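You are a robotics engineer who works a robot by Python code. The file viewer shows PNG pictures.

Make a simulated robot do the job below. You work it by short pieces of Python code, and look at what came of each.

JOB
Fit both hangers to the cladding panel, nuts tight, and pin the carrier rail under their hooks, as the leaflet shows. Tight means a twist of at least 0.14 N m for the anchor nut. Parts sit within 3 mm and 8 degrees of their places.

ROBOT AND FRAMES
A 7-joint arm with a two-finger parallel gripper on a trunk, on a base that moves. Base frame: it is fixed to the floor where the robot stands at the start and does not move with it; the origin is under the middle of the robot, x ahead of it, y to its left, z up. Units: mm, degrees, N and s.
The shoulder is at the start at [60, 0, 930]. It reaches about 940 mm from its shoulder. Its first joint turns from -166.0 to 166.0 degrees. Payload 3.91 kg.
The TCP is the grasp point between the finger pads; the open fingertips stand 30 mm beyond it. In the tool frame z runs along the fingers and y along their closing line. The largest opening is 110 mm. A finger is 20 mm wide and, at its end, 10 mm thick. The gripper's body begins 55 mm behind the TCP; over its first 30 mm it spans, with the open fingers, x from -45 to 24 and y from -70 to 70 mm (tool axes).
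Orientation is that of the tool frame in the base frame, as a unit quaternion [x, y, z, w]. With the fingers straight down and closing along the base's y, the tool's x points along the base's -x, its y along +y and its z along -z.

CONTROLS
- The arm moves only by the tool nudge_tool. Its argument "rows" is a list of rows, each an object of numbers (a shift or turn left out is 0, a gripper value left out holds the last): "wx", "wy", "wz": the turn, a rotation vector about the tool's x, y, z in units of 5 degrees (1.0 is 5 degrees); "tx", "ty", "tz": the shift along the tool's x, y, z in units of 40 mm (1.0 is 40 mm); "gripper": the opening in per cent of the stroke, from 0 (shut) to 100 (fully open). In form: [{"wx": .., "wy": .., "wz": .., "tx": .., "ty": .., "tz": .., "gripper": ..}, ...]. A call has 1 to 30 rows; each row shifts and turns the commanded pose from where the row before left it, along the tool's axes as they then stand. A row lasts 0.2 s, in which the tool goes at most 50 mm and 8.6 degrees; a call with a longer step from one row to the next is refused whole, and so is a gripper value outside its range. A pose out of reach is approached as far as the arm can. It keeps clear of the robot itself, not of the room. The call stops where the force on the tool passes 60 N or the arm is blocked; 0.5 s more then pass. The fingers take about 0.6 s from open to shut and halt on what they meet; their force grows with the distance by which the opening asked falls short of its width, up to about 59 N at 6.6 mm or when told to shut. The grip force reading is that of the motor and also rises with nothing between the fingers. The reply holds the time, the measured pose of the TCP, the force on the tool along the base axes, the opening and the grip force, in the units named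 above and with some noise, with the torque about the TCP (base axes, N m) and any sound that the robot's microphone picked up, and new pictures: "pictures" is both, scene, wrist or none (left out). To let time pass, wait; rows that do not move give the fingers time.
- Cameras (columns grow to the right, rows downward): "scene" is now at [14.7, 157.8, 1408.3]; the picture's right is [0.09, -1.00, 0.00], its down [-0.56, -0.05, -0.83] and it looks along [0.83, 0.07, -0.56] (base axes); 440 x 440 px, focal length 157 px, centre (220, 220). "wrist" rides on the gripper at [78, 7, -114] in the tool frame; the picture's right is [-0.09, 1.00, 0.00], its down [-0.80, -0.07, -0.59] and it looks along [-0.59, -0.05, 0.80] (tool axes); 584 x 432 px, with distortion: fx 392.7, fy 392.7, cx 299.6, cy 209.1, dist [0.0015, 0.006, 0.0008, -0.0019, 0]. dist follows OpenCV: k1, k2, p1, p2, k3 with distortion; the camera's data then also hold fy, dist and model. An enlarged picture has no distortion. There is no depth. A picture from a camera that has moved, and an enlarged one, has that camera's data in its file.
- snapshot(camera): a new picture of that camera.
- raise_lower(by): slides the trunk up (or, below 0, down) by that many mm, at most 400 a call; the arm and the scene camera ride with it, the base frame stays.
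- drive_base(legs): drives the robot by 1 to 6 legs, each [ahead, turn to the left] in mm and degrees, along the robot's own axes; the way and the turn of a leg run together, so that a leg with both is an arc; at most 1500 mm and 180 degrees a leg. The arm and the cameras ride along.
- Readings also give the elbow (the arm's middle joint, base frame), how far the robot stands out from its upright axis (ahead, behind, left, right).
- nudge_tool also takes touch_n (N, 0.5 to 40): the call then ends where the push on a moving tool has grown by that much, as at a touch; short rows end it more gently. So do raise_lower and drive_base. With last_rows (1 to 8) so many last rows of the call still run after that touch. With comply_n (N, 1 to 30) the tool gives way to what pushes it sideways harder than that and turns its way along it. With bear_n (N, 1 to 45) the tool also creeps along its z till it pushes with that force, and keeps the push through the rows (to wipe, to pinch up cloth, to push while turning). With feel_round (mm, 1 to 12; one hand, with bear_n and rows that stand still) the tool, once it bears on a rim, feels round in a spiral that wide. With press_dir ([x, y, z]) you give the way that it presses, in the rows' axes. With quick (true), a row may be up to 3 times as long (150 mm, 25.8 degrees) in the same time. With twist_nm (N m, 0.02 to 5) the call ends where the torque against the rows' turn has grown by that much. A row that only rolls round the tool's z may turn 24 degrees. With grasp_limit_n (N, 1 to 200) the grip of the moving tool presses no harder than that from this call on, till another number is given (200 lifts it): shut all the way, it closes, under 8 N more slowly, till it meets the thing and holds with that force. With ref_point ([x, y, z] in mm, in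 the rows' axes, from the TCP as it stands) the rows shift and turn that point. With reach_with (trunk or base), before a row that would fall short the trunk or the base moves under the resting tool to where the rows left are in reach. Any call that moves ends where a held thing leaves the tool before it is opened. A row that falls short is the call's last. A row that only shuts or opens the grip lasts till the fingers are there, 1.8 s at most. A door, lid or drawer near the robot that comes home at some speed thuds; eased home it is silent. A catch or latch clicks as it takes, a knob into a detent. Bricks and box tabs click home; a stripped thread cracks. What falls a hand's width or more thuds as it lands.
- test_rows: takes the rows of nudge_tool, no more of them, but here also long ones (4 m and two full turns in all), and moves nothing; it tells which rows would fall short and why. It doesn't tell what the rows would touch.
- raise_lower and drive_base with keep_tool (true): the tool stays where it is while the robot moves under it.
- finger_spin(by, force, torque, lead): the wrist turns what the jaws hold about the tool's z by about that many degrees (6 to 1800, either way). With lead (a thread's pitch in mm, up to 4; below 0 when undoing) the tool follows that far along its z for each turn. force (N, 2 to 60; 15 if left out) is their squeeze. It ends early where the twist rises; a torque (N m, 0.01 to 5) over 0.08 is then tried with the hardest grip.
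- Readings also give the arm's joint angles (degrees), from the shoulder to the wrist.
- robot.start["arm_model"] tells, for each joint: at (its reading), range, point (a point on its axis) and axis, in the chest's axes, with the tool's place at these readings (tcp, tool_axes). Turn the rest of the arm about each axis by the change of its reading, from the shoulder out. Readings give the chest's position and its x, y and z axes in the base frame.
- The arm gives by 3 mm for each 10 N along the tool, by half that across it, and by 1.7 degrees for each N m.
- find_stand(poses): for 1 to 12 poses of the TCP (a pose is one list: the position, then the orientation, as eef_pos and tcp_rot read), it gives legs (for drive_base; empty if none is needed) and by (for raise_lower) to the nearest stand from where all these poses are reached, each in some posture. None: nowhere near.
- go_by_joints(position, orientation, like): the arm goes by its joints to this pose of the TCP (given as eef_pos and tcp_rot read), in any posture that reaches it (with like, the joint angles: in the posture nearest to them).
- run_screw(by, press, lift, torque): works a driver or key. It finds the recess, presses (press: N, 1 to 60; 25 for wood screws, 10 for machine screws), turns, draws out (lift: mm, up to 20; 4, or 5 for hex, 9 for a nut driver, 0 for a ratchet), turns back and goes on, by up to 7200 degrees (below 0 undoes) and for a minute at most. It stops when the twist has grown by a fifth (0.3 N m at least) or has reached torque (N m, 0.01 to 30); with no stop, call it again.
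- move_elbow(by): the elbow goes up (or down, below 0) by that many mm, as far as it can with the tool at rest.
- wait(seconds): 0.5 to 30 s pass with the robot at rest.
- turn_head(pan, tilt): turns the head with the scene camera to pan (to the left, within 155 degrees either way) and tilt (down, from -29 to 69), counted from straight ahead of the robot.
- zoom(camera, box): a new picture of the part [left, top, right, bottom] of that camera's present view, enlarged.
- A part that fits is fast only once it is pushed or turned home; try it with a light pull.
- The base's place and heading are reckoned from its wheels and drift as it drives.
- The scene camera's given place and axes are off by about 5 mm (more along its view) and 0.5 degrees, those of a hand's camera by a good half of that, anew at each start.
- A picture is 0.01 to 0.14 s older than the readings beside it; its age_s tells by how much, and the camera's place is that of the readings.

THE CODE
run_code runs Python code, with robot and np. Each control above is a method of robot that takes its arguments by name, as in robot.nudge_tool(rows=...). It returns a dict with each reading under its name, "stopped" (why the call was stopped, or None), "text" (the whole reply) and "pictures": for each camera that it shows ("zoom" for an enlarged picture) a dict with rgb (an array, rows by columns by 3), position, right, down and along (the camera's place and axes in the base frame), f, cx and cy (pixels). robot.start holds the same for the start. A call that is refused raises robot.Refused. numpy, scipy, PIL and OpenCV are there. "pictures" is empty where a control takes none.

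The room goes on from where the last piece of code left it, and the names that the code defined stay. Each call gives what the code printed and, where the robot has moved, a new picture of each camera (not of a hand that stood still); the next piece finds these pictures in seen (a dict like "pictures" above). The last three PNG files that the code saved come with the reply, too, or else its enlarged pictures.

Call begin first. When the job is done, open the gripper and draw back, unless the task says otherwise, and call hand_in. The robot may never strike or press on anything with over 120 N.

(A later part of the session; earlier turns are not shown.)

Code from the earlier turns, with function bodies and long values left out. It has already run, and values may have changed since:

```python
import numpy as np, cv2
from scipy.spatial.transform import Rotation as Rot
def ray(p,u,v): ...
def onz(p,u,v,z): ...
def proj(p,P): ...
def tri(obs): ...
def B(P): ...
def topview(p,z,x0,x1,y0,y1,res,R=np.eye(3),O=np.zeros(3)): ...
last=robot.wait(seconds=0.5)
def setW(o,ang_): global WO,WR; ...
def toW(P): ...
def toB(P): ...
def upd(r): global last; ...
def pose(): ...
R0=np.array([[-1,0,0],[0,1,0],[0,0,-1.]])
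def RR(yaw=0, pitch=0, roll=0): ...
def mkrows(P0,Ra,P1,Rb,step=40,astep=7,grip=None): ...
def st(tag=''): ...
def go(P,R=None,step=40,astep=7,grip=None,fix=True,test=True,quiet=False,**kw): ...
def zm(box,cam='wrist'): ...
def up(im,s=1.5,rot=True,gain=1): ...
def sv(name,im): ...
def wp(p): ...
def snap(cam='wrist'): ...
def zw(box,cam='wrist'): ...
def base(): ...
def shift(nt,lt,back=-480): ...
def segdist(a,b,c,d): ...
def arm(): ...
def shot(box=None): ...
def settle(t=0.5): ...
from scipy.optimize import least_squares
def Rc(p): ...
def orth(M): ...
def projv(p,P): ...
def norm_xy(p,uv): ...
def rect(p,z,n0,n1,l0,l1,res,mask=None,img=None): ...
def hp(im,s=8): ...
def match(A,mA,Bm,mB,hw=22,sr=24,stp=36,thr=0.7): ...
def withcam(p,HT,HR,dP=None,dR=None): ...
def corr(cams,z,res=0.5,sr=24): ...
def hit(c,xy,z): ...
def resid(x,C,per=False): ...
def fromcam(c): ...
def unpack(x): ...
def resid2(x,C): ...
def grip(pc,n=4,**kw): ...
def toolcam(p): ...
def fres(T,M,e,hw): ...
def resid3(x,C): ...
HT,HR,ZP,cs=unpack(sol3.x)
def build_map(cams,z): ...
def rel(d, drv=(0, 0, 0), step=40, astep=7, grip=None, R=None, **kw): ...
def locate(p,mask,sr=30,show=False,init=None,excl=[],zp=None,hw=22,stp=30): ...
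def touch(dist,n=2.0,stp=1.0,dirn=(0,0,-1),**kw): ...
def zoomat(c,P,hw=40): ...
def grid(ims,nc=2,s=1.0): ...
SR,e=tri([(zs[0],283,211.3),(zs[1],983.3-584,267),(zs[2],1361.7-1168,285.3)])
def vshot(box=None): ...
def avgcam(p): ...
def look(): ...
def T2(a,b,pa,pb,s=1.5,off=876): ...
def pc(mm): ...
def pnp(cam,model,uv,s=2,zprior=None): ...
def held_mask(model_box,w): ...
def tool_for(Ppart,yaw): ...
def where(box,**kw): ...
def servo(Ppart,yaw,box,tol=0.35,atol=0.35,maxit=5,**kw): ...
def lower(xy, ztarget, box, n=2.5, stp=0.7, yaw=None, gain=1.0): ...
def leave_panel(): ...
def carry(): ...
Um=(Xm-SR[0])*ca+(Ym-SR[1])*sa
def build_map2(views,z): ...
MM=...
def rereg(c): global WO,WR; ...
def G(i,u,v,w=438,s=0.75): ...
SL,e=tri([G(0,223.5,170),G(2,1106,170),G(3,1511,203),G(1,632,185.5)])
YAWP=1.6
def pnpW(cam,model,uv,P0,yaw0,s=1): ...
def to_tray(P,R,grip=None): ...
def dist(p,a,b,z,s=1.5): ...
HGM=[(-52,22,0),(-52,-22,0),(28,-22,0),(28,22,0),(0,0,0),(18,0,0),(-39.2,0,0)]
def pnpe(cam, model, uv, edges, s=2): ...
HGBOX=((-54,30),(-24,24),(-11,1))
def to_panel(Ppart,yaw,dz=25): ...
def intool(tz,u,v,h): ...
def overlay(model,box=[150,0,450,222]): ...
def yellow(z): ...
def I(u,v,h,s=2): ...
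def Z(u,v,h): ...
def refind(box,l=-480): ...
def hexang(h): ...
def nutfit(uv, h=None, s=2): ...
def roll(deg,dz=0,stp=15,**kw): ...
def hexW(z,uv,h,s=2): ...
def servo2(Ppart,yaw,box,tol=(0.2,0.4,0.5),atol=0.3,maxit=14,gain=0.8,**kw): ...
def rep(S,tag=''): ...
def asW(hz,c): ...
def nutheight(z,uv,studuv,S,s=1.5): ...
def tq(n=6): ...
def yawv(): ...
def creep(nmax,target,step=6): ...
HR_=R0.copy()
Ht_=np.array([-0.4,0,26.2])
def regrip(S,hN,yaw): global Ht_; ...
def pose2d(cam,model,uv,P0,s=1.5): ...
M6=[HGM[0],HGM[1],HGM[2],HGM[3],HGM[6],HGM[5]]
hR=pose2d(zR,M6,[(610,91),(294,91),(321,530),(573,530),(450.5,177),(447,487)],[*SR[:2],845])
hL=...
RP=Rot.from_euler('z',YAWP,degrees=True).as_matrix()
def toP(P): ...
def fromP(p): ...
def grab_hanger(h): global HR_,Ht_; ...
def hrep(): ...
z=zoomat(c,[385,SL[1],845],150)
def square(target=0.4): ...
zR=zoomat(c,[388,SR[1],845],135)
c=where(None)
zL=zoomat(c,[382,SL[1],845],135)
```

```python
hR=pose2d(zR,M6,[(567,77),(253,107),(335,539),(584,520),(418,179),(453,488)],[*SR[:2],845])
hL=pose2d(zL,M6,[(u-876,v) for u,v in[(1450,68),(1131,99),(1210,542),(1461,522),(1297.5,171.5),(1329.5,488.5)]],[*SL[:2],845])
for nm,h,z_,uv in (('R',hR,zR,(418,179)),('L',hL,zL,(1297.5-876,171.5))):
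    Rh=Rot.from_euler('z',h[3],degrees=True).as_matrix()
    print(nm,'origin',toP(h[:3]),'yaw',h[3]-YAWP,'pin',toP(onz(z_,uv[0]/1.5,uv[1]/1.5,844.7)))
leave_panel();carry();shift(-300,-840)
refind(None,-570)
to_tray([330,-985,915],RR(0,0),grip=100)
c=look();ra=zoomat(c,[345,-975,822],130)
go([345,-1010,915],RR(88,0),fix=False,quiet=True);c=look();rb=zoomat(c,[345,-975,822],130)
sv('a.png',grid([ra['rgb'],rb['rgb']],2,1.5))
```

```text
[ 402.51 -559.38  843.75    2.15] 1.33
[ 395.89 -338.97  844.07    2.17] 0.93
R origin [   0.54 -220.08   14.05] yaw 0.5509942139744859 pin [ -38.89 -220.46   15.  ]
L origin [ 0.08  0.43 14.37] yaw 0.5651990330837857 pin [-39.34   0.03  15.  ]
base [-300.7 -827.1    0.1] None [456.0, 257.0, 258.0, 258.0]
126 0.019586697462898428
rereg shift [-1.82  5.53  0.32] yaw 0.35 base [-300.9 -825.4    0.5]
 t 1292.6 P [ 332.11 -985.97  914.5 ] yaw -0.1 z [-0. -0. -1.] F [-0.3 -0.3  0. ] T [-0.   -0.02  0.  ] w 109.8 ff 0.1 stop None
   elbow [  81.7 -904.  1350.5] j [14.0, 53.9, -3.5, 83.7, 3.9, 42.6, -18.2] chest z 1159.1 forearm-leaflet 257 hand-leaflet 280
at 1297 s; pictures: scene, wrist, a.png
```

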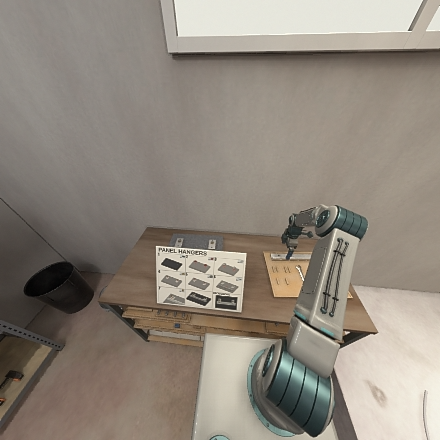

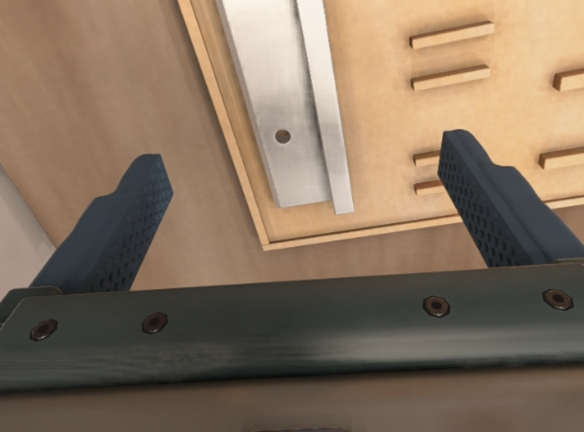

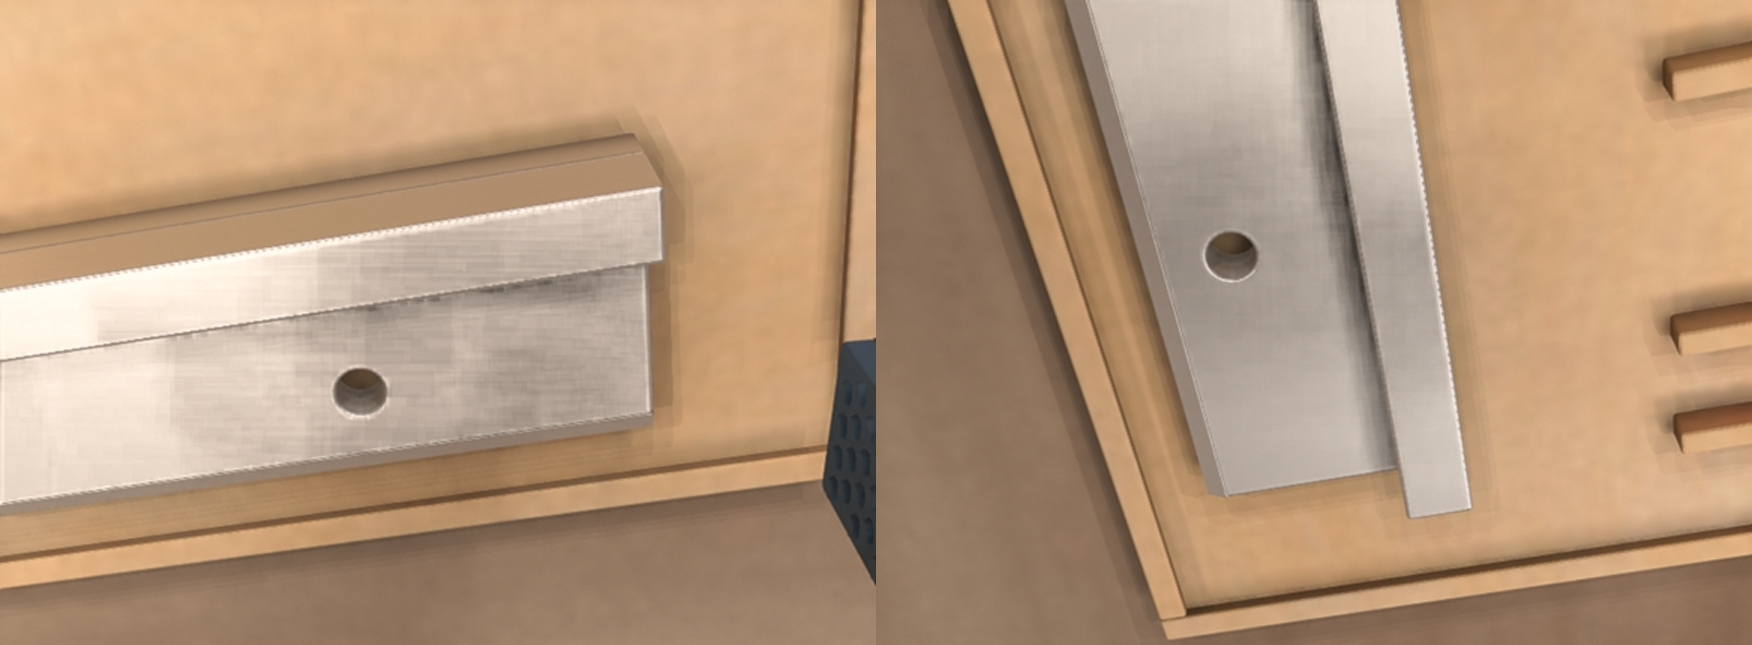

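```python
rp={}
for nm,pa,pb in [('hole',(360,393),(1231,257)),('upF',(662,187),(1472,509)),('upB',(663,260),(1410,519)),('flange',(652,412),(1228,496)),('lip',(650,426),(1208,491))]:
    rp[nm],e=T2(ra,rb,pa,pb);print(nm,rp[nm],e)
print('hole dia',dist(ra,(332,393),(388,392),rp['hole'][2]),'bottom front',onz(ra,632/1.5,133/1.5,809))
go([345,-1100,930],RR(0,0),fix=False,quiet=True);go([345,-1220,915],RR(0,0),fix=False,quiet=True)
c=look();rc=zoomat(c,[355,-1240,822],110);sv('a.png',up(rc['rgb'],1.5,False));arm()
```

```text
hole [ 357.63 -988.54  818.76] [0.18, 0.18]
upF [ 320.27 -941.61  834.6 ] [0.09, 0.09]
upB [ 331.42 -940.87  834.68] [0.22, 0.22]
flange [ 365.82 -938.22  818.54] [0.15, 0.15]
lip [ 369.96 -937.98  815.98] [0.08, 0.08]
hole dia 9.65 bottom front [ 320.29 -941.77  809.  ]
   elbow [   70.55 -1031.77  1238.8 ] j [34.0, 72.2, -1.4, 43.3, 1.2, 64.5, -34.4] chest z 1159.1 forearm-leaflet 338 hand-leaflet 491
at 1301 s; pictures: scene, wrist, a.png
```

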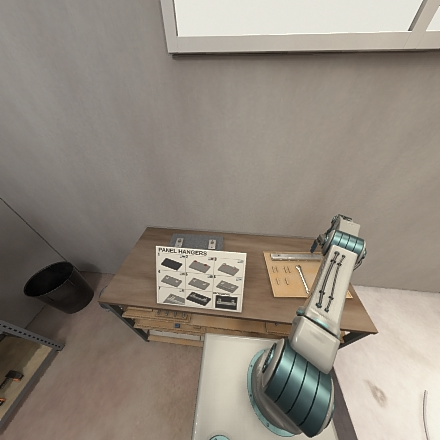

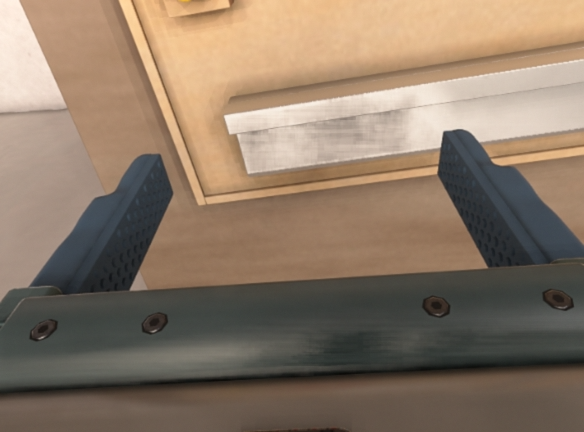

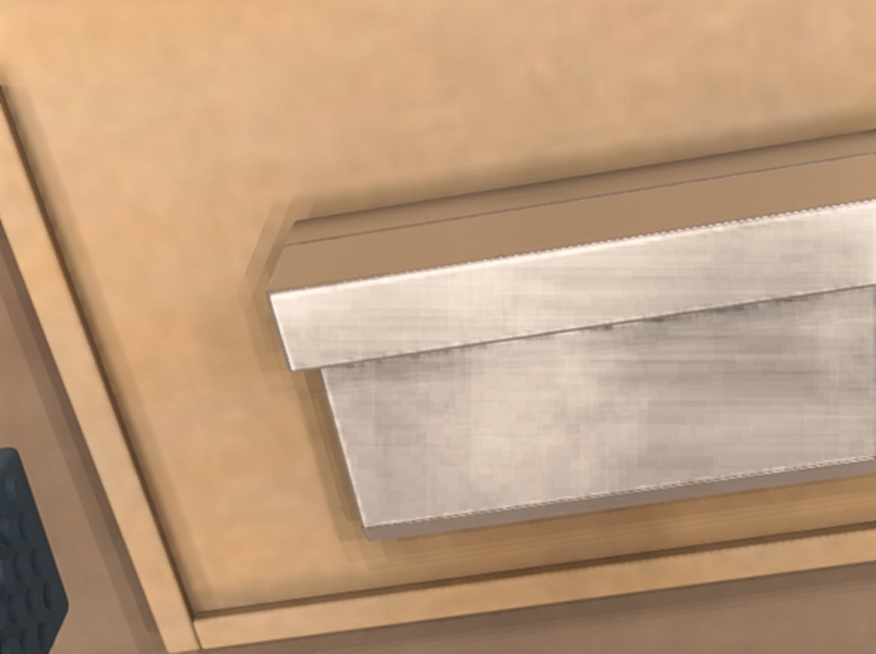

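```python
re_={k:onz(rc,u/1.5,v/1.5,h) for k,(u,v,h) in dict(upF=(268,294,834.6),upB=(290,371,834.6),flange=(363,527,818.6),lip=(368,541,816)).items()}
for k in re_: d=rp[k]-re_[k];print(k,re_[k],np.linalg.norm(d).round(2),(np.degrees(np.arctan2(d[1],d[0]))-90).round(2))
d=sum(rp[k]-re_[k] for k in re_);ryaw=np.degrees(np.arctan2(d[1],d[0]))-90;RL=Rot.from_euler('z',ryaw,degrees=True).as_matrix()
for k in re_: print(k,RL.T@(rp[k]-rp['hole']),RL.T@(re_[k]-rp['hole']))
G_=(rp['upF']+rp['upB']+re_['upF']+re_['upB'])/4;print(G_,RL.T@(G_-rp['hole']))
go([G_[0],G_[1],930],RR(0,0),fix=False,quiet=True,grip=pc(26))
go([G_[0],G_[1],900],RR(ryaw-90,0),fix=False,quiet=True)
go([G_[0],G_[1],872],RR(ryaw-90,0),step=10);arm()
hz=toolcam(shot([150,0,450,222]));sv('a.png',up(hz['rgb'],1.5,False))
```

```text
upF [  343.08 -1259.46   834.6 ] 318.67 4.1
upB [  354.01 -1258.7    834.6 ] 318.63 4.06
flange [  388.19 -1256.25   818.6 ] 318.82 4.02
lip [  392.32 -1256.42   816.  ] 319.22 4.02
upF [-33.94  49.44  15.84] [ -33.65 -269.22   15.84]
upB [-22.77  49.39  15.92] [ -22.7  -269.23   15.84]
flange [11.73 49.61 -0.22] [  11.56 -269.21   -0.16]
lip [15.87 49.56 -2.78] [  15.67 -269.67   -2.76]
[  337.2  -1100.16   834.62] [ -28.27 -109.9    15.86]
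 t 1308.2 P [  336.06 -1100.17   870.  ] yaw -85.9 z [-0. -0. -1.] F [-0.1  0.6  0. ] T [-0.01 -0.01 -0.01] w 25.8 ff 0.1 stop None
   elbow [ 103.32 -930.88 1282.6 ] j [15.7, 65.7, -19.0, 69.4, 23.2, 48.6, 46.9] chest z 1159.1 forearm-leaflet 274 hand-leaflet 379
at 1308 s; pictures: scene, wrist, a.png
```

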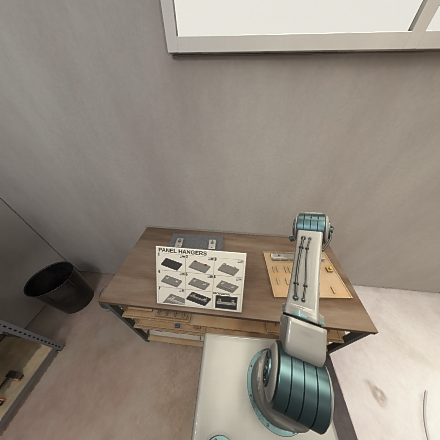

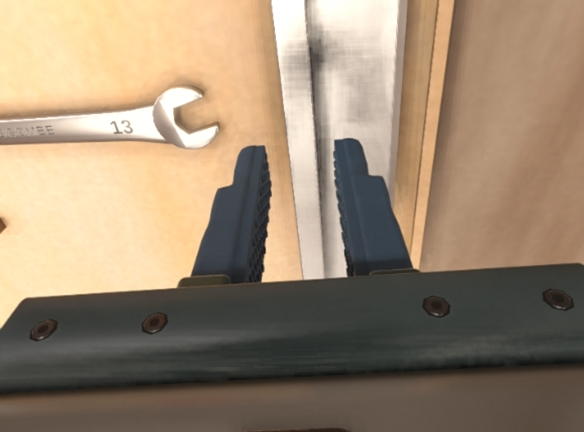

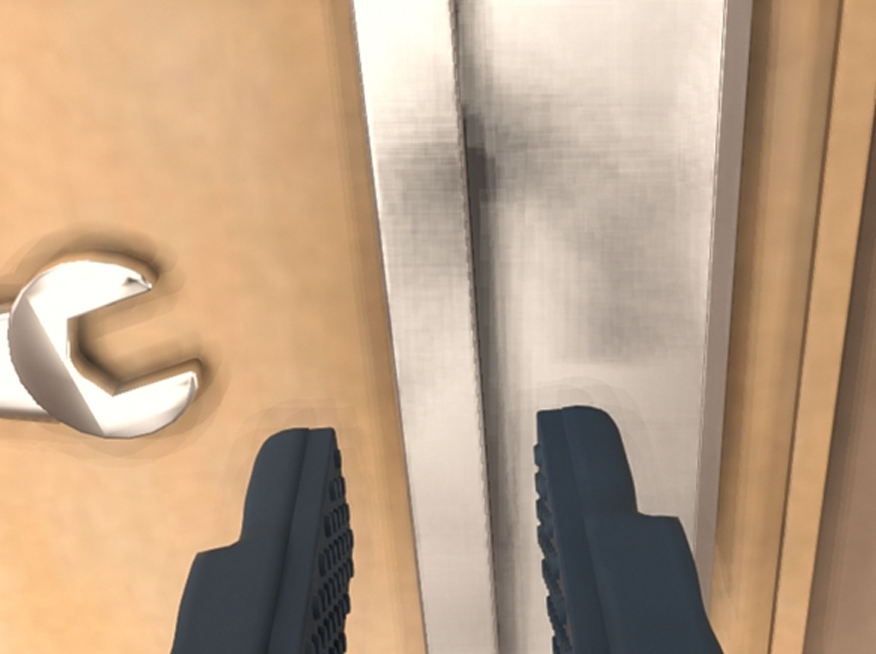

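```python
q=[I(u,v,35.4,1.5) for u,v in[(353,2),(452,2),(427,650),(497,650)]];print(np.array(q))
a_,b_=(q[0]+q[1])/2,(q[2]+q[3])/2;y0=a_[1]+(b_[1]-a_[1])*(0-a_[0])/(b_[0]-a_[0]);print(y0,np.degrees(np.arctan((a_[1]-b_[1])/(a_[0]-b_[0]))))
R=pose()[1];print(rel(R@np.array([0,y0,19.0]),step=2,touch_n=3));settle();st();Pg=avgcam(shot())['P']
grip(0,8,grasp_limit_n=200);st();Pg=(Pg+avgcam(shot())['P'])/2;print(Pg,RL.T@(Pg-rp['hole']))
rel((0,0,20),step=2);settle(1);st()
hz=toolcam(shot([100,0,480,281]));sv('a.png',up(hz['rgb'],2,False))
```

```text
[[ 59.41  -4.91  35.4 ]
 [ 58.44   6.18  35.4 ]
 [-33.67  -5.11  35.4 ]
 [-34.66   6.09  35.4 ]]
0.5430145541529183 0.0881516089012631
True
 t 1311.1 P [  337.79 -1099.74   851.7 ] yaw -85.9 z [-0. -0. -1.] F [0.  0.4 0. ] T [-0.    0.01 -0.02] w 25.8 ff 0.1 stop None
 t 1313.1 P [  337.93 -1099.73   851.6 ] yaw -86.1 z [ 0. -0. -1.] F [ 0.7 -0.1  0.3] T [ 0.01  0.06 -0.08] w 11.5 ff 59.5 stop None
[  337.96 -1099.67   851.92] [ -27.48 -109.46   33.16]
 t 1316.5 P [  336.85 -1100.28   871.7 ] yaw -86.0 z [-0. -0. -1.] F [-0.1 -0.1 -5.8] T [0.01 0.06 0.02] w 11.5 ff 58.7 stop None
at 1316 s; pictures: scene, wrist, a.png
```

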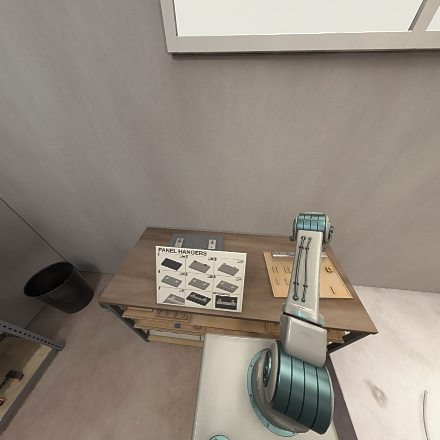

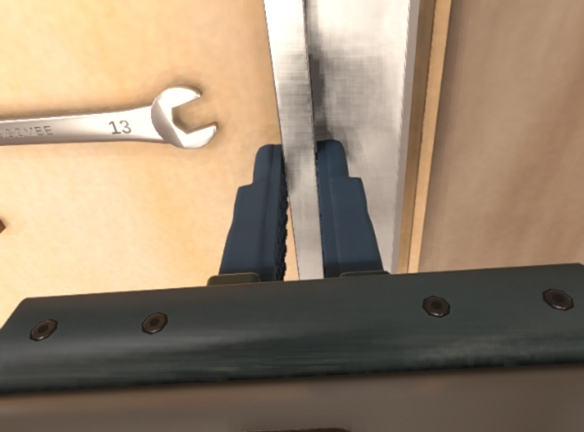

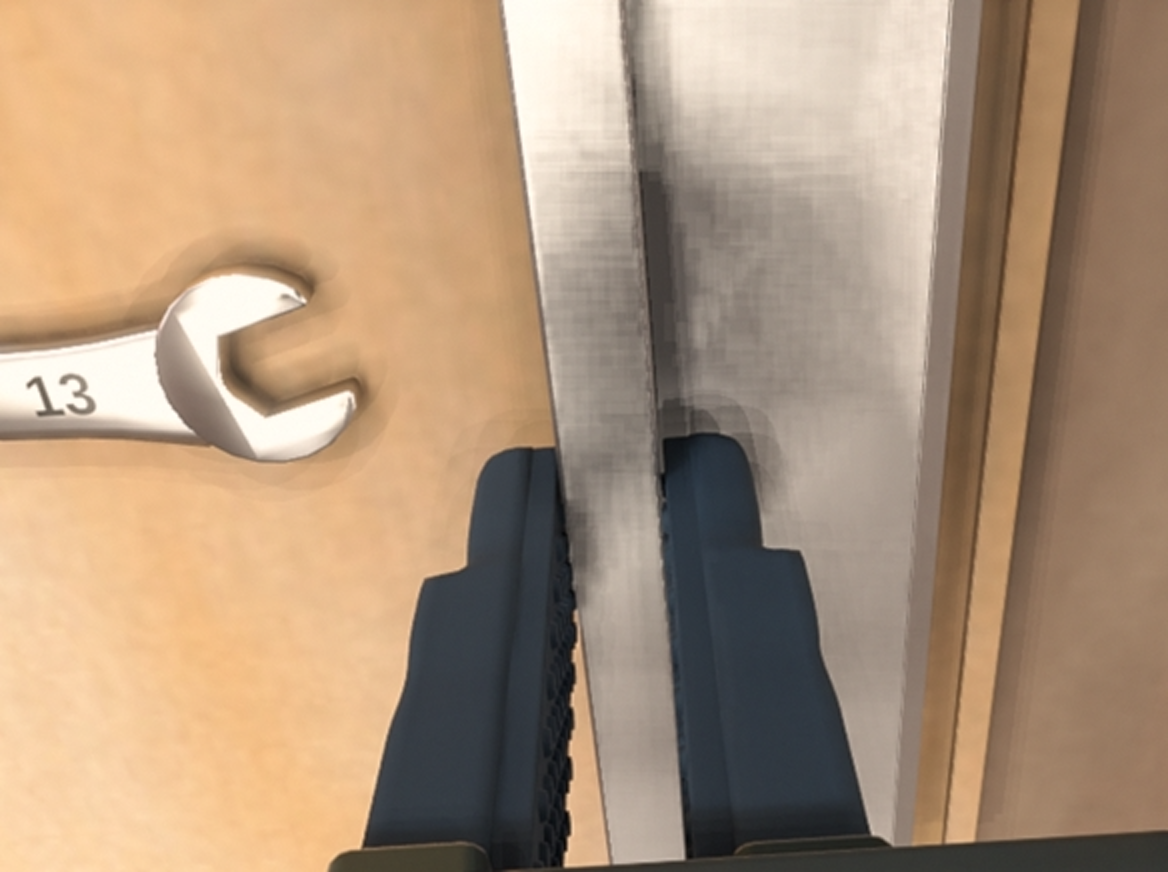

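```python
HR_=np.array([[0,1,0],[1,0,0],[0,0,-1.]]);Ht_=np.array([109.5,28.3,33.2])
print([I(u,v,h) for u,v,h in[(983,2,36),(912,840,36),(499,2,17.3),(610,860,17.3)]])
RBOX=((-35,17),(-150,-45),(-10,17))
P,R=pose();go([P[0],P[1],950],R,fix=False,quiet=True,step=15);go([280,-1050,1100],RR(-90,0),fix=False,quiet=True,step=25);go([120,-930,1200],RR(-90,0),fix=False,step=25);arm()
shift(-300,-470)
go([300,-450,1200],RR(-90,0),fix=False,quiet=True,step=25);go([310,-450,960],RR(-88.4,0),fix=False,step=25);arm()
c=where(RBOX,sr=50);print(c['n'],c['rms']);rereg(c)
h2=toolcam(shot([100,0,480,281]));sv('a.png',up(h2['rgb'],2,False))
```

```text
[array([55.14, 43.97, 36.  ]), array([-71.98,  44.02,  36.  ]), array([62.27, -5.95, 17.3 ]), array([-52.64,  -5.69,  17.3 ])]
 t 1322.3 P [ 120.73 -932.34 1202.9 ] yaw -90.1 z [ 0.01 -0.   -1.  ] F [ 0.8  0.7 -5.8] T [0.03 0.09 0.01] w 11.5 ff 58.8 stop None
   elbow [-191.61 -834.05 1533.8 ] j [-12.2, 1.5, -29.9, 116.3, 1.0, 62.1, 72.5] chest z 1158.4 forearm-leaflet 395 hand-leaflet 229
base [-303.9 -478.2    0.2] None [475.0, 251.0, 258.0, 258.0]
 t 1340.7 P [ 309.84 -451.78  960.8 ] yaw -88.5 z [-0.  0. -1.] F [-1.3 -0.5 -5.7] T [ 0.    0.05 -0.02] w 11.5 ff 59.3 stop None
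   elbow [  47.6  -415.18 1399.  ] j [-13.8, 45.7, -16.2, 93.7, 17.1, 43.2, 78.3] chest z 1158.2 forearm-leaflet 185 hand-leaflet 150
57 0.02002491487908742
rereg shift [ 5.66 -7.44 -0.29] yaw -0.6 base [-298.4 -479.2   -0.4]
at 1341 s; pictures: scene, wrist, a.png
```

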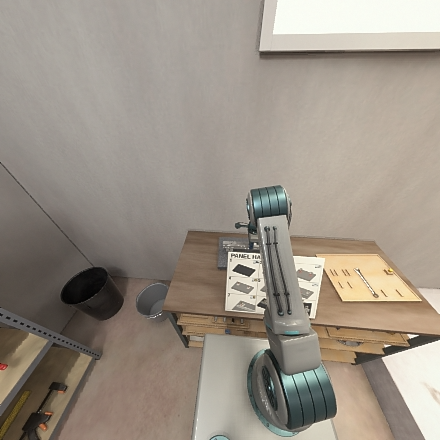

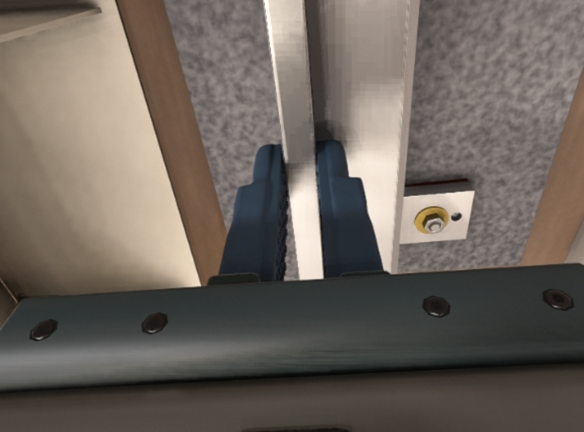

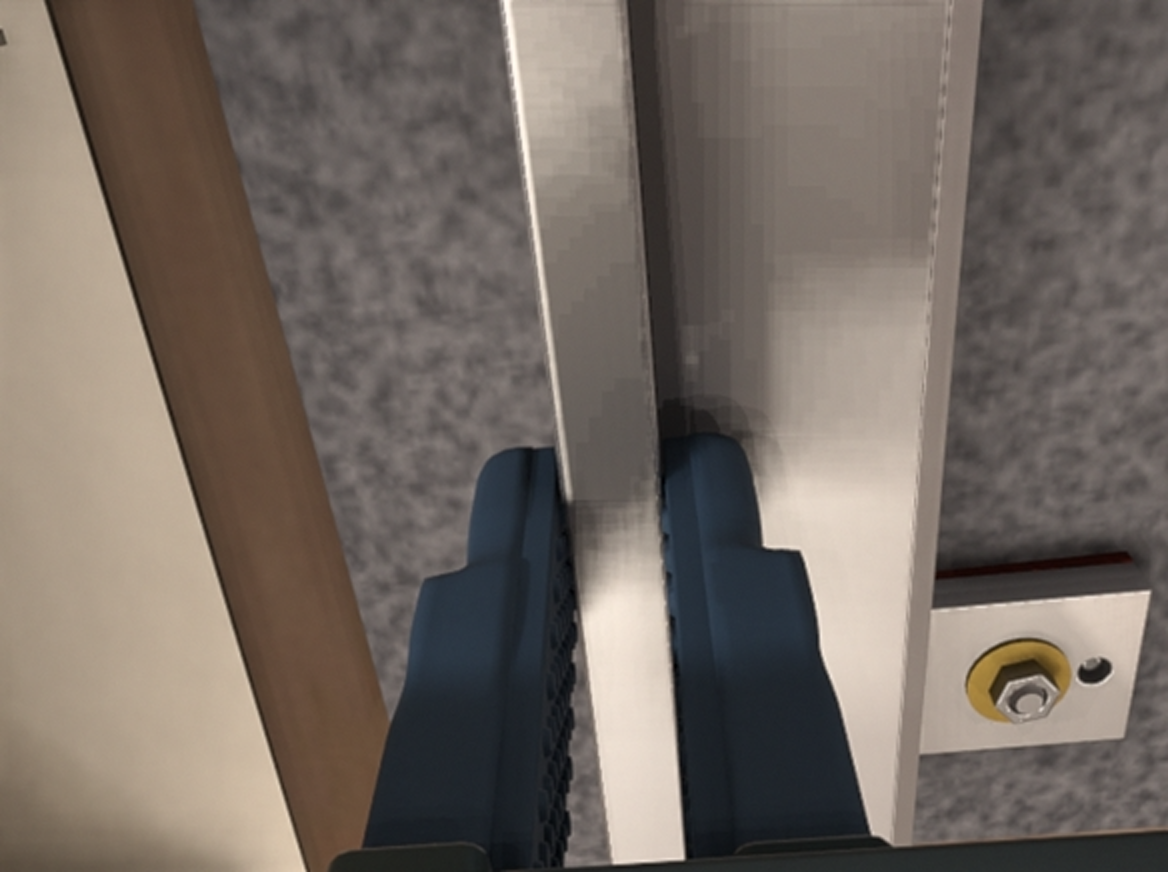

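```python
RBOX=((-35,17),(-175,-45),(-10,17))
def rrep(tag=''):
    c=where(RBOX);F=WR.T@np.array(last['mean force'])
    print(tag,'hole',toP(c['Ppart']),'other',toP(c['Ppart']+c['Rpart']@[0,-220,0]),'rot',Rot.from_matrix(RP.T@c['Rpart']).as_rotvec(degrees=True),'F',F.round(1),'T',(WR.T@np.array(last['wrist_torque'])).round(2),'n',c['n']);return c
Pt,Rt=tool_for(fromP([-80,0,9.7+25]),YAWP);go(Pt,Rt,fix=False,step=15);arm()
c=servo2(fromP([-80,0,9.7+4]),YAWP,RBOX,tol=(0.6,0.8,1),atol=0.25,maxit=5,touch_n=4);c=rrep()
print(touch(8,5,0.5));c=rrep()
```

```text
t 1342.7 P [ 292.29 -450.61  896.7 ] yaw -88.7 z [ 0.  0. -1.] F [ 0.6 -0.6 -6. ] T [0.02 0.05 0.01] w 11.5 ff 59.0 stop None
   elbow [  70.37 -417.25 1376.1 ] j [-13.4, 49.9, -13.6, 98.9, 19.4, 33.5, 76.4] chest z 1158.2 forearm-leaflet 134 hand-leaflet 132
servo it 1 part [ 315.54 -341.73  844.33] err [ 0.31  0.09 -0.93] rot [-0.09 -0.15  0.29] n 34 F [-0.1  -0.22 -5.4 ]
 hole [-80.25  -0.09  14.68] other [ -81.38 -220.08   14.33] rot [ 0.09  0.16 -0.3 ] F [-0.2  0.1 -6.1] T [-0.03  0.05  0.  ] n 33
True
 hole [-81.51   0.89  10.87] other [ -82.64 -219.1    10.46] rot [ 0.11  0.06 -0.29] F [-0.2 -0.  -5. ] T [ 0.02  0.07 -0.04] n 33
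at 1349 s; pictures: scene, wrist
```

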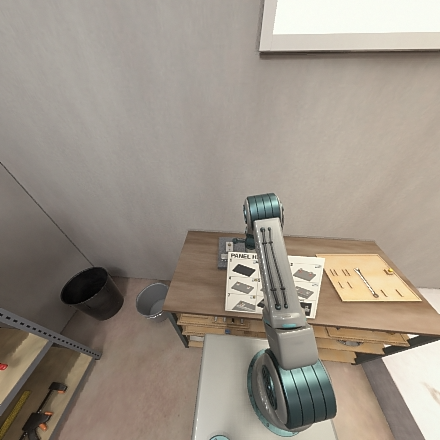

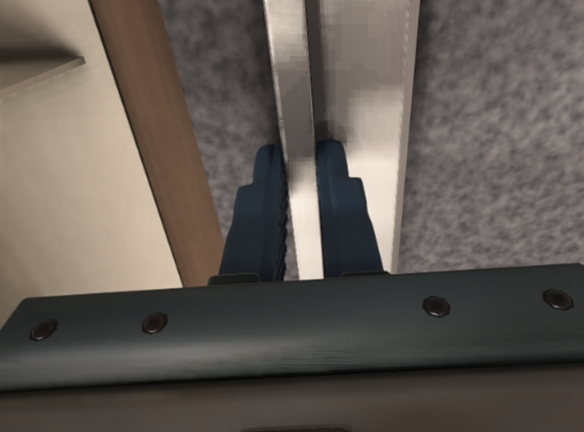

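```python
rel(RP@[0,-0.5,-2.2],(0,0,0.25),step=0.5,R=c['Rv']);c=rrep()
def slide(xt,n=8,stp=1.0):
    global c
    F=WR.T@np.array(last['mean force'])
    h=toP(c['Ppart']);yaw=Rot.from_matrix(RP.T@c['Rpart']).as_rotvec(degrees=True)[2]
    mid=toP(c['Ppart']+c['Rpart']@[0,-110,0])
    ok=rel(RP@[xt-mid[0],-h[1],np.clip((F[2]+0.5)*0.2,-0.8,0.8)],(0,0,-yaw*0.7),step=stp,R=c['Rv'],touch_n=n);c=rrep(str(ok));return ok
for xt in (-72,-64):
    if not slide(xt): break
```

```text
hole [-82.06   0.37  10.77] other [ -81.48 -219.63   10.32] rot [0.12 0.12 0.15] F [-0.2 -0.3  0.2] T [0.16 0.01 0.01] n 33
False hole [-80.     0.98  10.92] other [ -79.35 -219.02   10.2 ] rot [0.19 0.21 0.17] F [-0.8 -0.1 -1.5] T [ 0.34  0.04 -0.03] n 33
at 1352 s; pictures: scene, wrist
```

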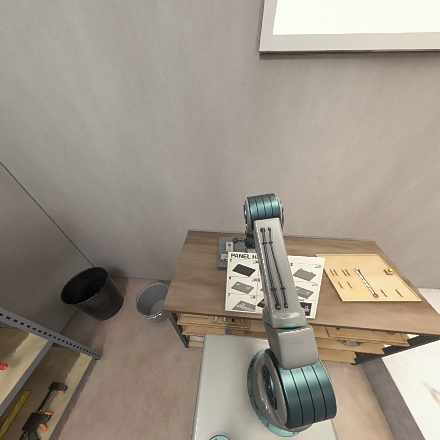

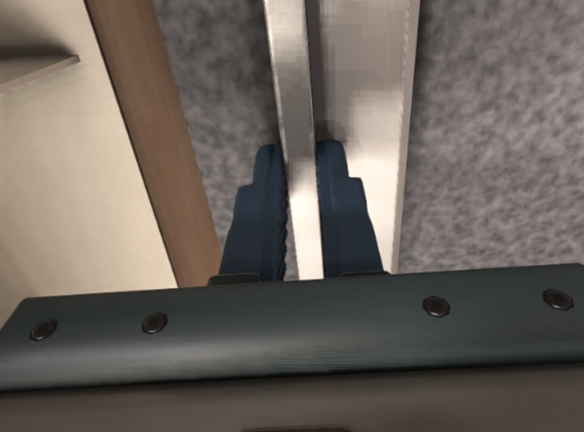

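```python
def slide(xt,n=14,stp=1.0,fz=-2.5):
    global c
    F=WR.T@np.array(last['mean force'])
    h=toP(c['Ppart']);yaw=Rot.from_matrix(RP.T@c['Rpart']).as_rotvec(degrees=True)[2]
    mid=toP(c['Ppart']+c['Rpart']@[0,-110,0])
    ok=rel(RP@[xt-mid[0],-h[1],np.clip((F[2]-fz)*0.2,-0.8,0.8)],(0,0,-yaw*0.7),step=stp,R=c['Rv'],touch_n=n);c=rrep(str(ok));return ok
for xt in (-72,-66,-60):
    if not slide(xt): break
```

```text
True hole [-73.43  -0.35  10.41] other [ -72.59 -220.35   10.17] rot [0.06 0.11 0.22] F [-1.3 -0.6 -0.1] T [-0.58  0.06 -0.18] n 34
True hole [-65.28  -0.19  10.49] other [ -64.51 -220.19   10.13] rot [0.09 0.14 0.2 ] F [-0.5  0.4 -2.4] T [0.55 0.06 0.06] n 32
True hole [-59.39  -0.48  10.75] other [ -60.18 -220.47   10.07] rot [ 0.18  0.   -0.21] F [-0.3  0.2 -2.9] T [0.24 0.09 0.03] n 39
at 1359 s; pictures: scene, wrist
```

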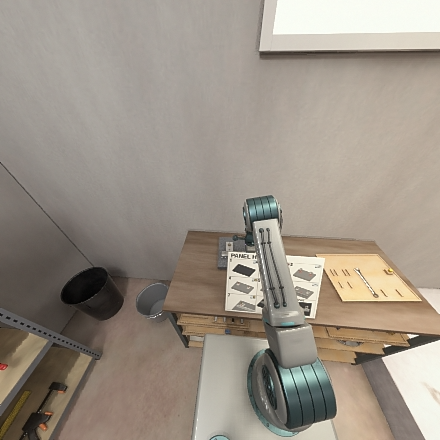

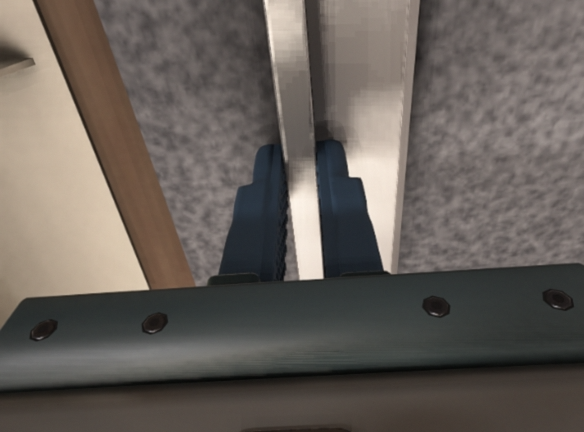

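```python
for xt in (-50,-42,-39.2):
    if not slide(xt): break
arm()
```

```text
True hole [-49.61   0.72  10.97] other [ -50.28 -219.28    9.67] rot [ 0.34  0.06 -0.18] F [-0.7 -0.1 -1.9] T [0.43 0.12 0.11] n 45
True hole [-41.45  -0.26  10.59] other [ -42.06 -220.26   10.04] rot [ 0.14 -0.03 -0.16] F [-0.7  0.1 -2.4] T [0.14 0.09 0.03] n 45
True hole [-40.03   0.1   10.73] other [ -38.97 -219.89    9.8 ] rot [0.24 0.06 0.28] F [-0.4 -0.  -2.5] T [-0.58 -0.02 -0.11] n 47
   elbow [  93.96 -418.22 1335.8 ] j [-12.4, 56.7, -13.6, 88.5, 19.5, 37.1, 76.8] chest z 1158.2 forearm-leaflet 144 hand-leaflet 172
at 1366 s; pictures: scene, wrist
```

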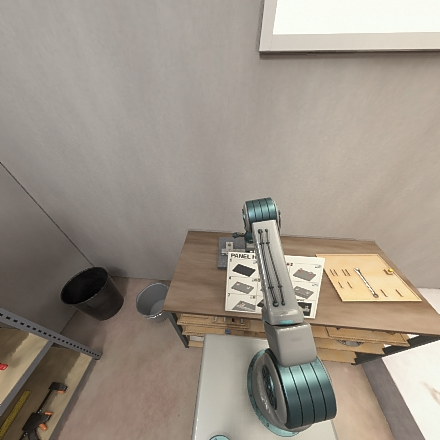

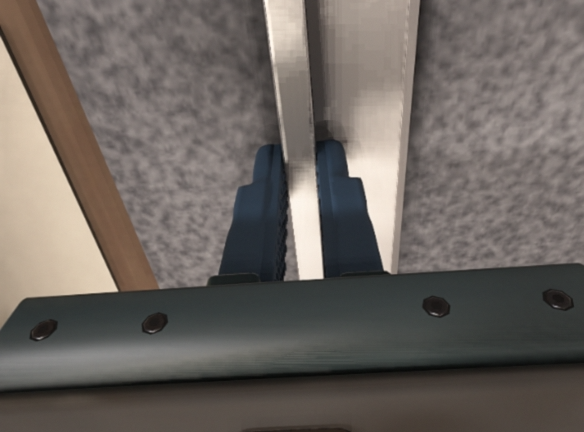

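```python
RH_,Rt_=HR_.copy(),Ht_.copy()
grip(pc(24),5);rel((0,0,45),step=10)
go([375,-420,930],RR(-40,0),fix=False,quiet=True,grip=100)
PH=fromP([-39.34,0.03,15])
go([PH[0]+40,PH[1]-6,915],RR(1.6,-14),fix=False);arm()
EX=[(SR[:2]+[-10,0],55),(SL[:2]+[-10,0],60)]
MM0=MM.copy();pu=(Um+0.0);MM=MM0*((pu<-95)|(pu>-20)).astype(np.uint8)
c=where(None);print(c['n'],c['position']-PH);z1=zoomat(c,PH,45);z2=zoomat(c,PH,170)
sv('a.png',grid([z1['rgb'],z2['rgb']],2,1.5))
```

```text
t 1372.4 P [ 397.4  -346.86  917.3 ] yaw 1.7 z [-0.24 -0.01 -0.97] F [-0.4  1.   0.1] T [ 0.01  0.01 -0.02] w 109.8 ff 0.0 stop None
   elbow [ 126.44 -416.71 1248.1 ] j [-9.4, 70.6, 5.3, 47.6, -2.7, 75.6, 10.5] chest z 1158.3 forearm-leaflet 169 hand-leaflet 263
28 [-11.72  -3.61 198.63]
at 1373 s; pictures: scene, wrist, a.png
```

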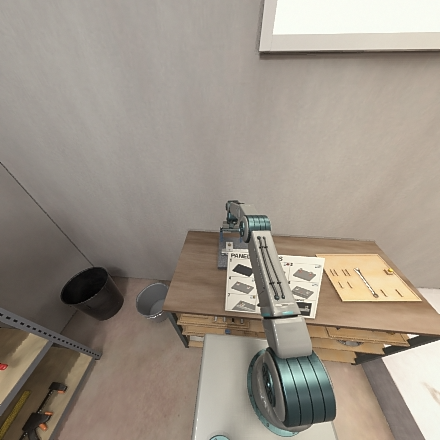

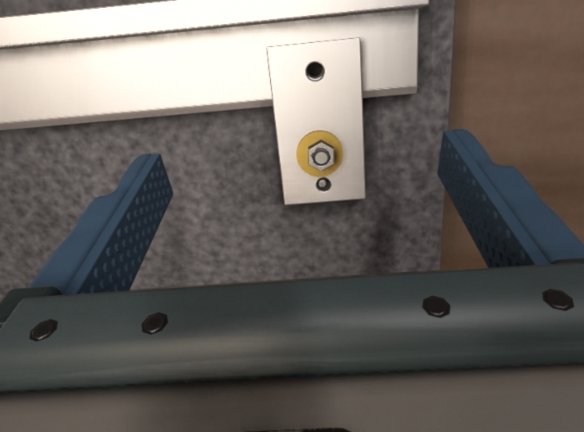

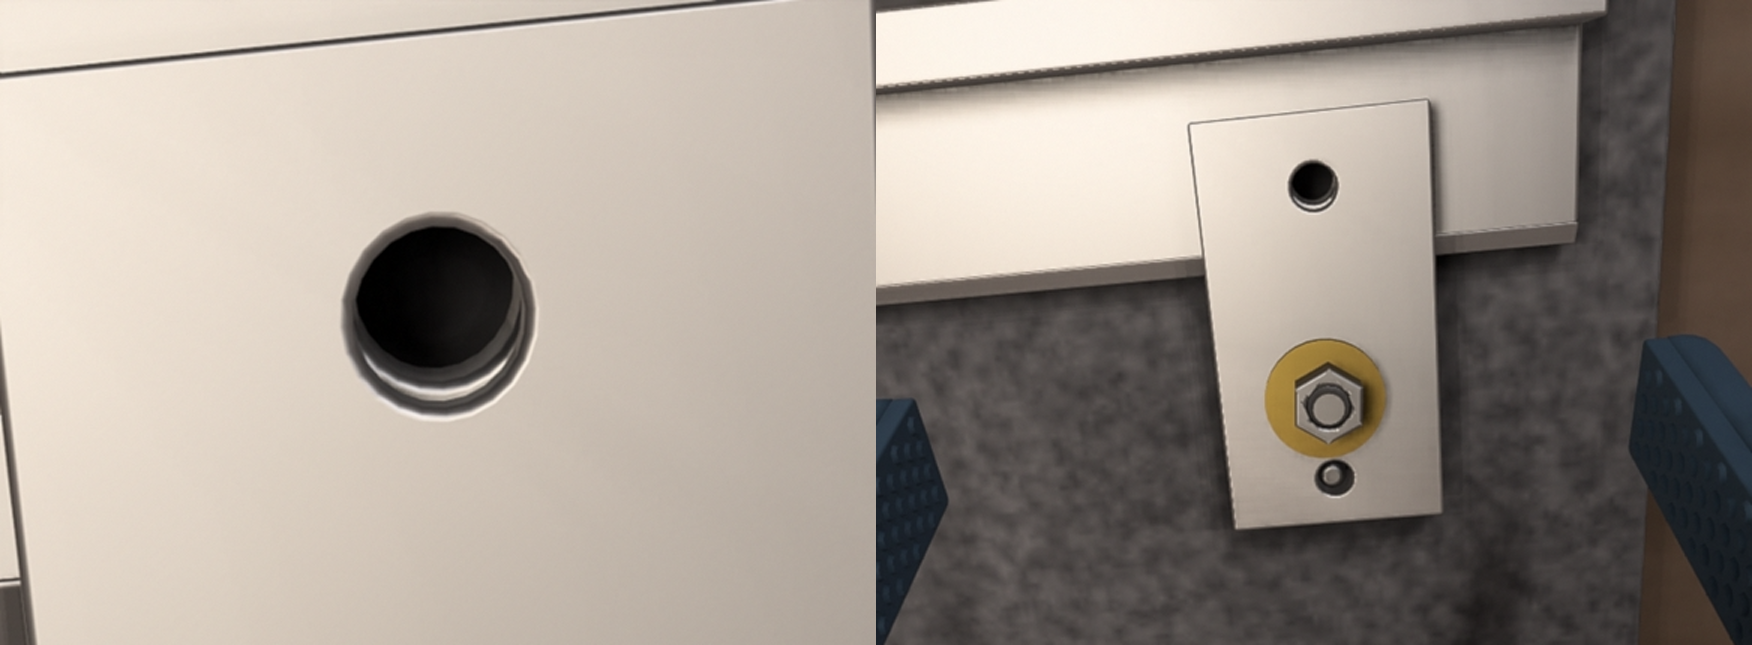

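```python
def Zz(z,u,v,h,off=0): return toP(onz(z,(u-off+0.5)/1.5-0.5,(v+0.5)/1.5-0.5,h))
print('hanger hole',Zz(z1,440,316,844.7),'dia outer',dist(z1,(341,316),(539,314),844.7),'inner',dist(z1,(349,316),(531,314),844.4))
print('rail hole far edge',Zz(z1,438,390,839.4),'hanger far edge',Zz(z1,442,412,844.4),'rail bottom far edge',Zz(z1,436,367,830))
print('lip corner',Zz(z2,1574,243,837,876),'flange corner',Zz(z2,1577,223,839.7,876),'lip',Zz(z2,877,304,837,876))
go([PH[0]+40,SR[1]+5,915],RR(1.6,-14),fix=False,quiet=True)
c=where(None);z3=zoomat(c,fromP([-39.34,-220,15]),170);sv('a.png',up(z3['rgb'],1.5,False));print(c['n'])
```

```text
hanger hole [-39.8    0.08  15.  ] dia outer 9.73 inner 8.96
rail hole far edge [-35.96  -0.18   9.7 ] hanger far edge [-35.27  -0.13  14.7 ] rail bottom far edge [-36.42  -0.06   0.3 ]
lip corner [-24.76  50.27   7.3 ] flange corner [-28.78  50.03  10.  ] lip [-24.23 -89.43   7.3 ]
24
at 1375 s; pictures: scene, wrist, a.png
```

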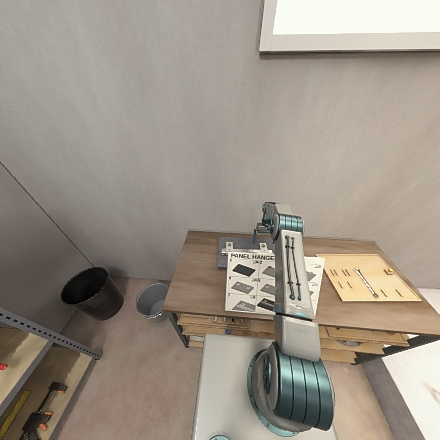

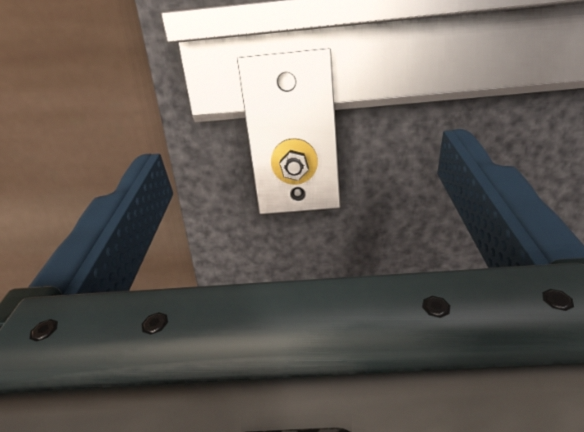

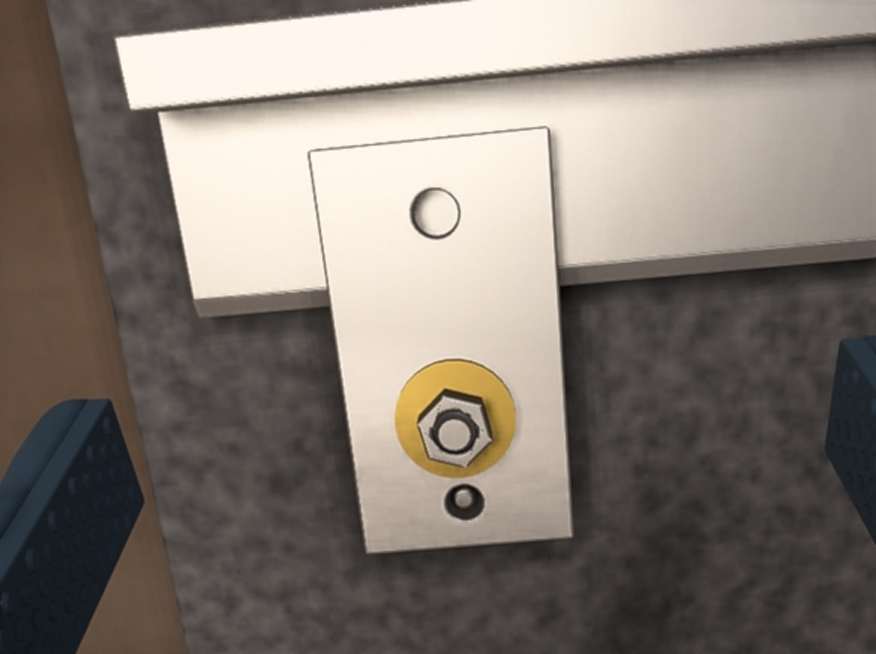

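```python
print('right lip',Zz(z3,199,318,837),'hanger hole',Zz(z3,435,213,844.7))
go([385,-550,960],RR(0,0),fix=False,quiet=True);leave_panel();carry();shift(-300,-860)
refind(None,-590)
to_tray([250,-1265,915],RR(0,0),grip=100)
c=look();pa_=zoomat(c,[280,-1266,828],60)
go([280,-1235,915],RR(-80,0),fix=False,quiet=True);c=look();pb_=zoomat(c,[280,-1266,828],60)
sv('a.png',grid([pa_['rgb'],pb_['rgb']],2,1.5))
```

```text
right lip [ -22.85 -270.04    7.3 ] hanger hole [ -39.48 -220.54   15.  ]
base [-302.7 -859.9    0.2] None [455.0, 250.0, 258.0, 258.0]
31 0.01578267193806937
rereg shift [-5.04 -0.67  0.37] yaw 0.03 base [-307.5 -860.9    0.2]
 t 1405.9 P [  251.69 -1267.45   915.3 ] yaw 0.6 z [ 0.01 -0.01 -1.  ] F [ 0.5 -0.   0.6] T [ 0.02 -0.01 -0.02] w 109.8 ff 0.1 stop None
   elbow [   12.4  -1091.43  1313.2 ] j [42.2, 60.2, 5.5, 69.6, -6.1, 50.2, -35.9] chest z 1156.8 forearm-leaflet 436 hand-leaflet 510
at 1410 s; pictures: scene, wrist, a.png
```

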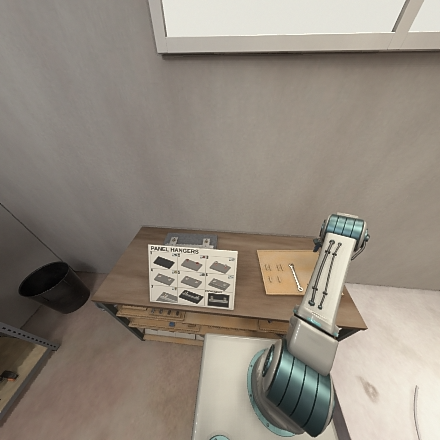

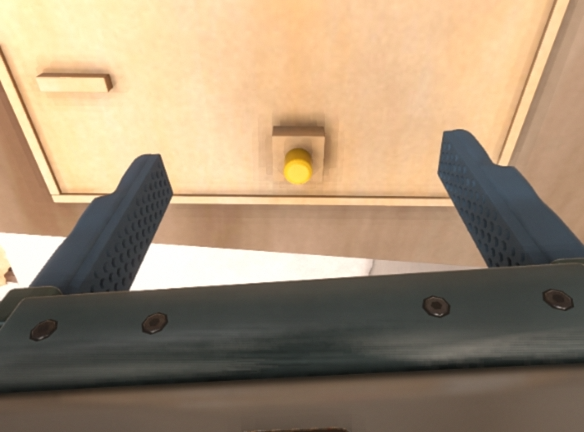

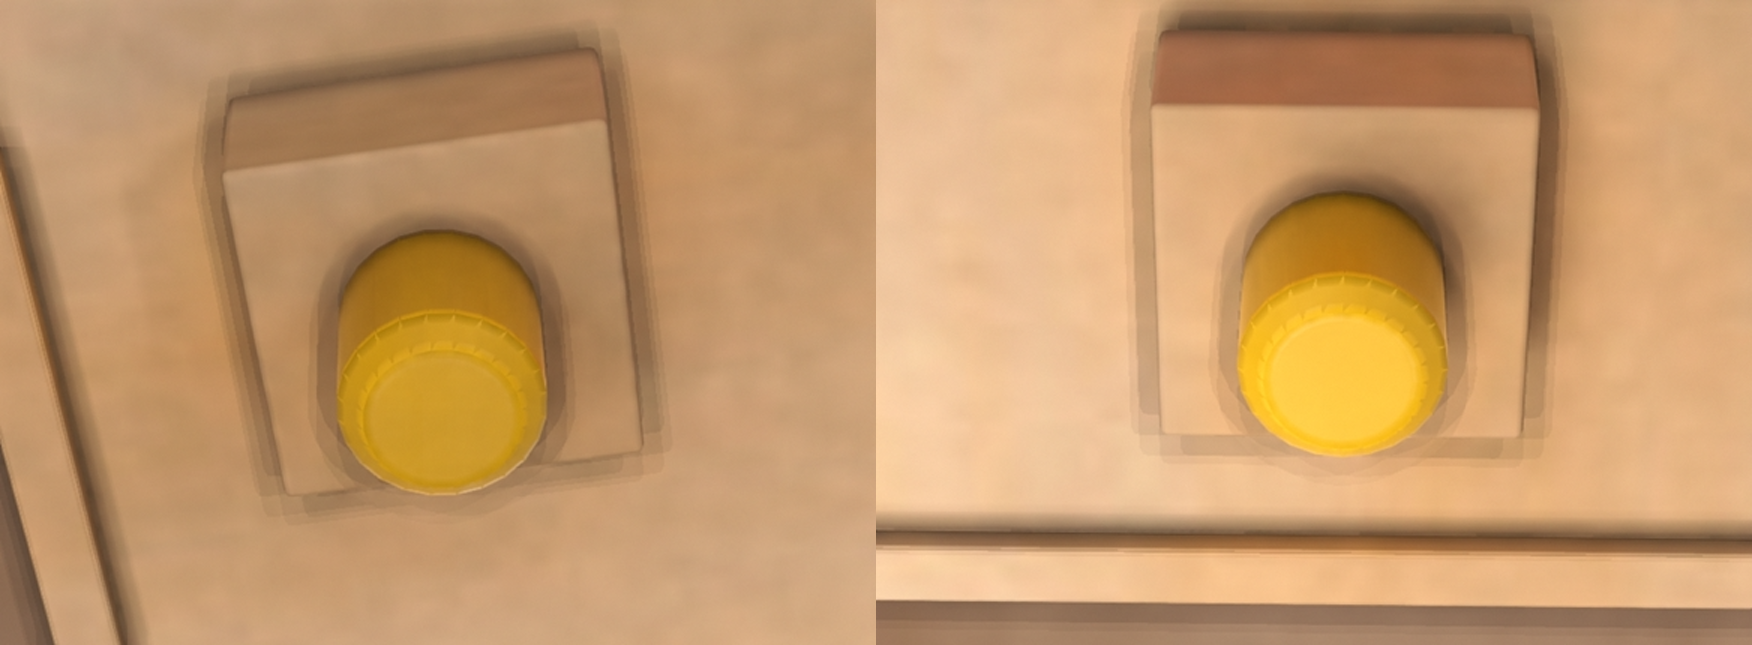

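```python
PT,e=T2(pa_,pb_,(443,418),(1344,381));print(PT,e)
BK,e=T2(pa_,pb_,(607,121),(1152,104));print(BK,e)
print('head dia',dist(pa_,(338,403),(547,400),PT[2]-2),'top dia',dist(pa_,(357,418),(529,415),PT[2]))
for h in (13,14,15,16,17): print(h,np.linalg.norm(onz(pa_,437/1.5,230/1.5,PT[2]-h)[:2]-PT[:2]))
go([PT[0],PT[1],915],RR(0,0),fix=False,quiet=True,grip=pc(26));go([PT[0],PT[1],PT[2]+36],RR(0,0),step=10);arm()
hz=toolcam(shot([240,110,360,199]));sv('a.png',up(hz['rgb'],1.5,False))
```

```text
[  282.31 -1265.44   837.22] [0.34, 0.34]
[  266.38 -1251.55   821.5 ] [0.45, 0.45]
head dia 15.87 top dia 12.97
13 8.739793894632772
14 8.226853194808582
15 7.7139331325653435
16 7.201038117864229
17 6.688173913159253
 t 1415.3 P [  282.81 -1264.57   872.9 ] yaw 0.2 z [-0.  0. -1.] F [1.  0.8 0. ] T [ 0.01 -0.03  0.01] w 26.0 ff 0.1 stop None
   elbow [   40.45 -1091.6   1261.9 ] j [39.2, 68.5, 3.9, 59.1, -4.8, 52.7, -34.6] chest z 1156.8 forearm-leaflet 405 hand-leaflet 515
at 1415 s; pictures: scene, wrist, a.png
```

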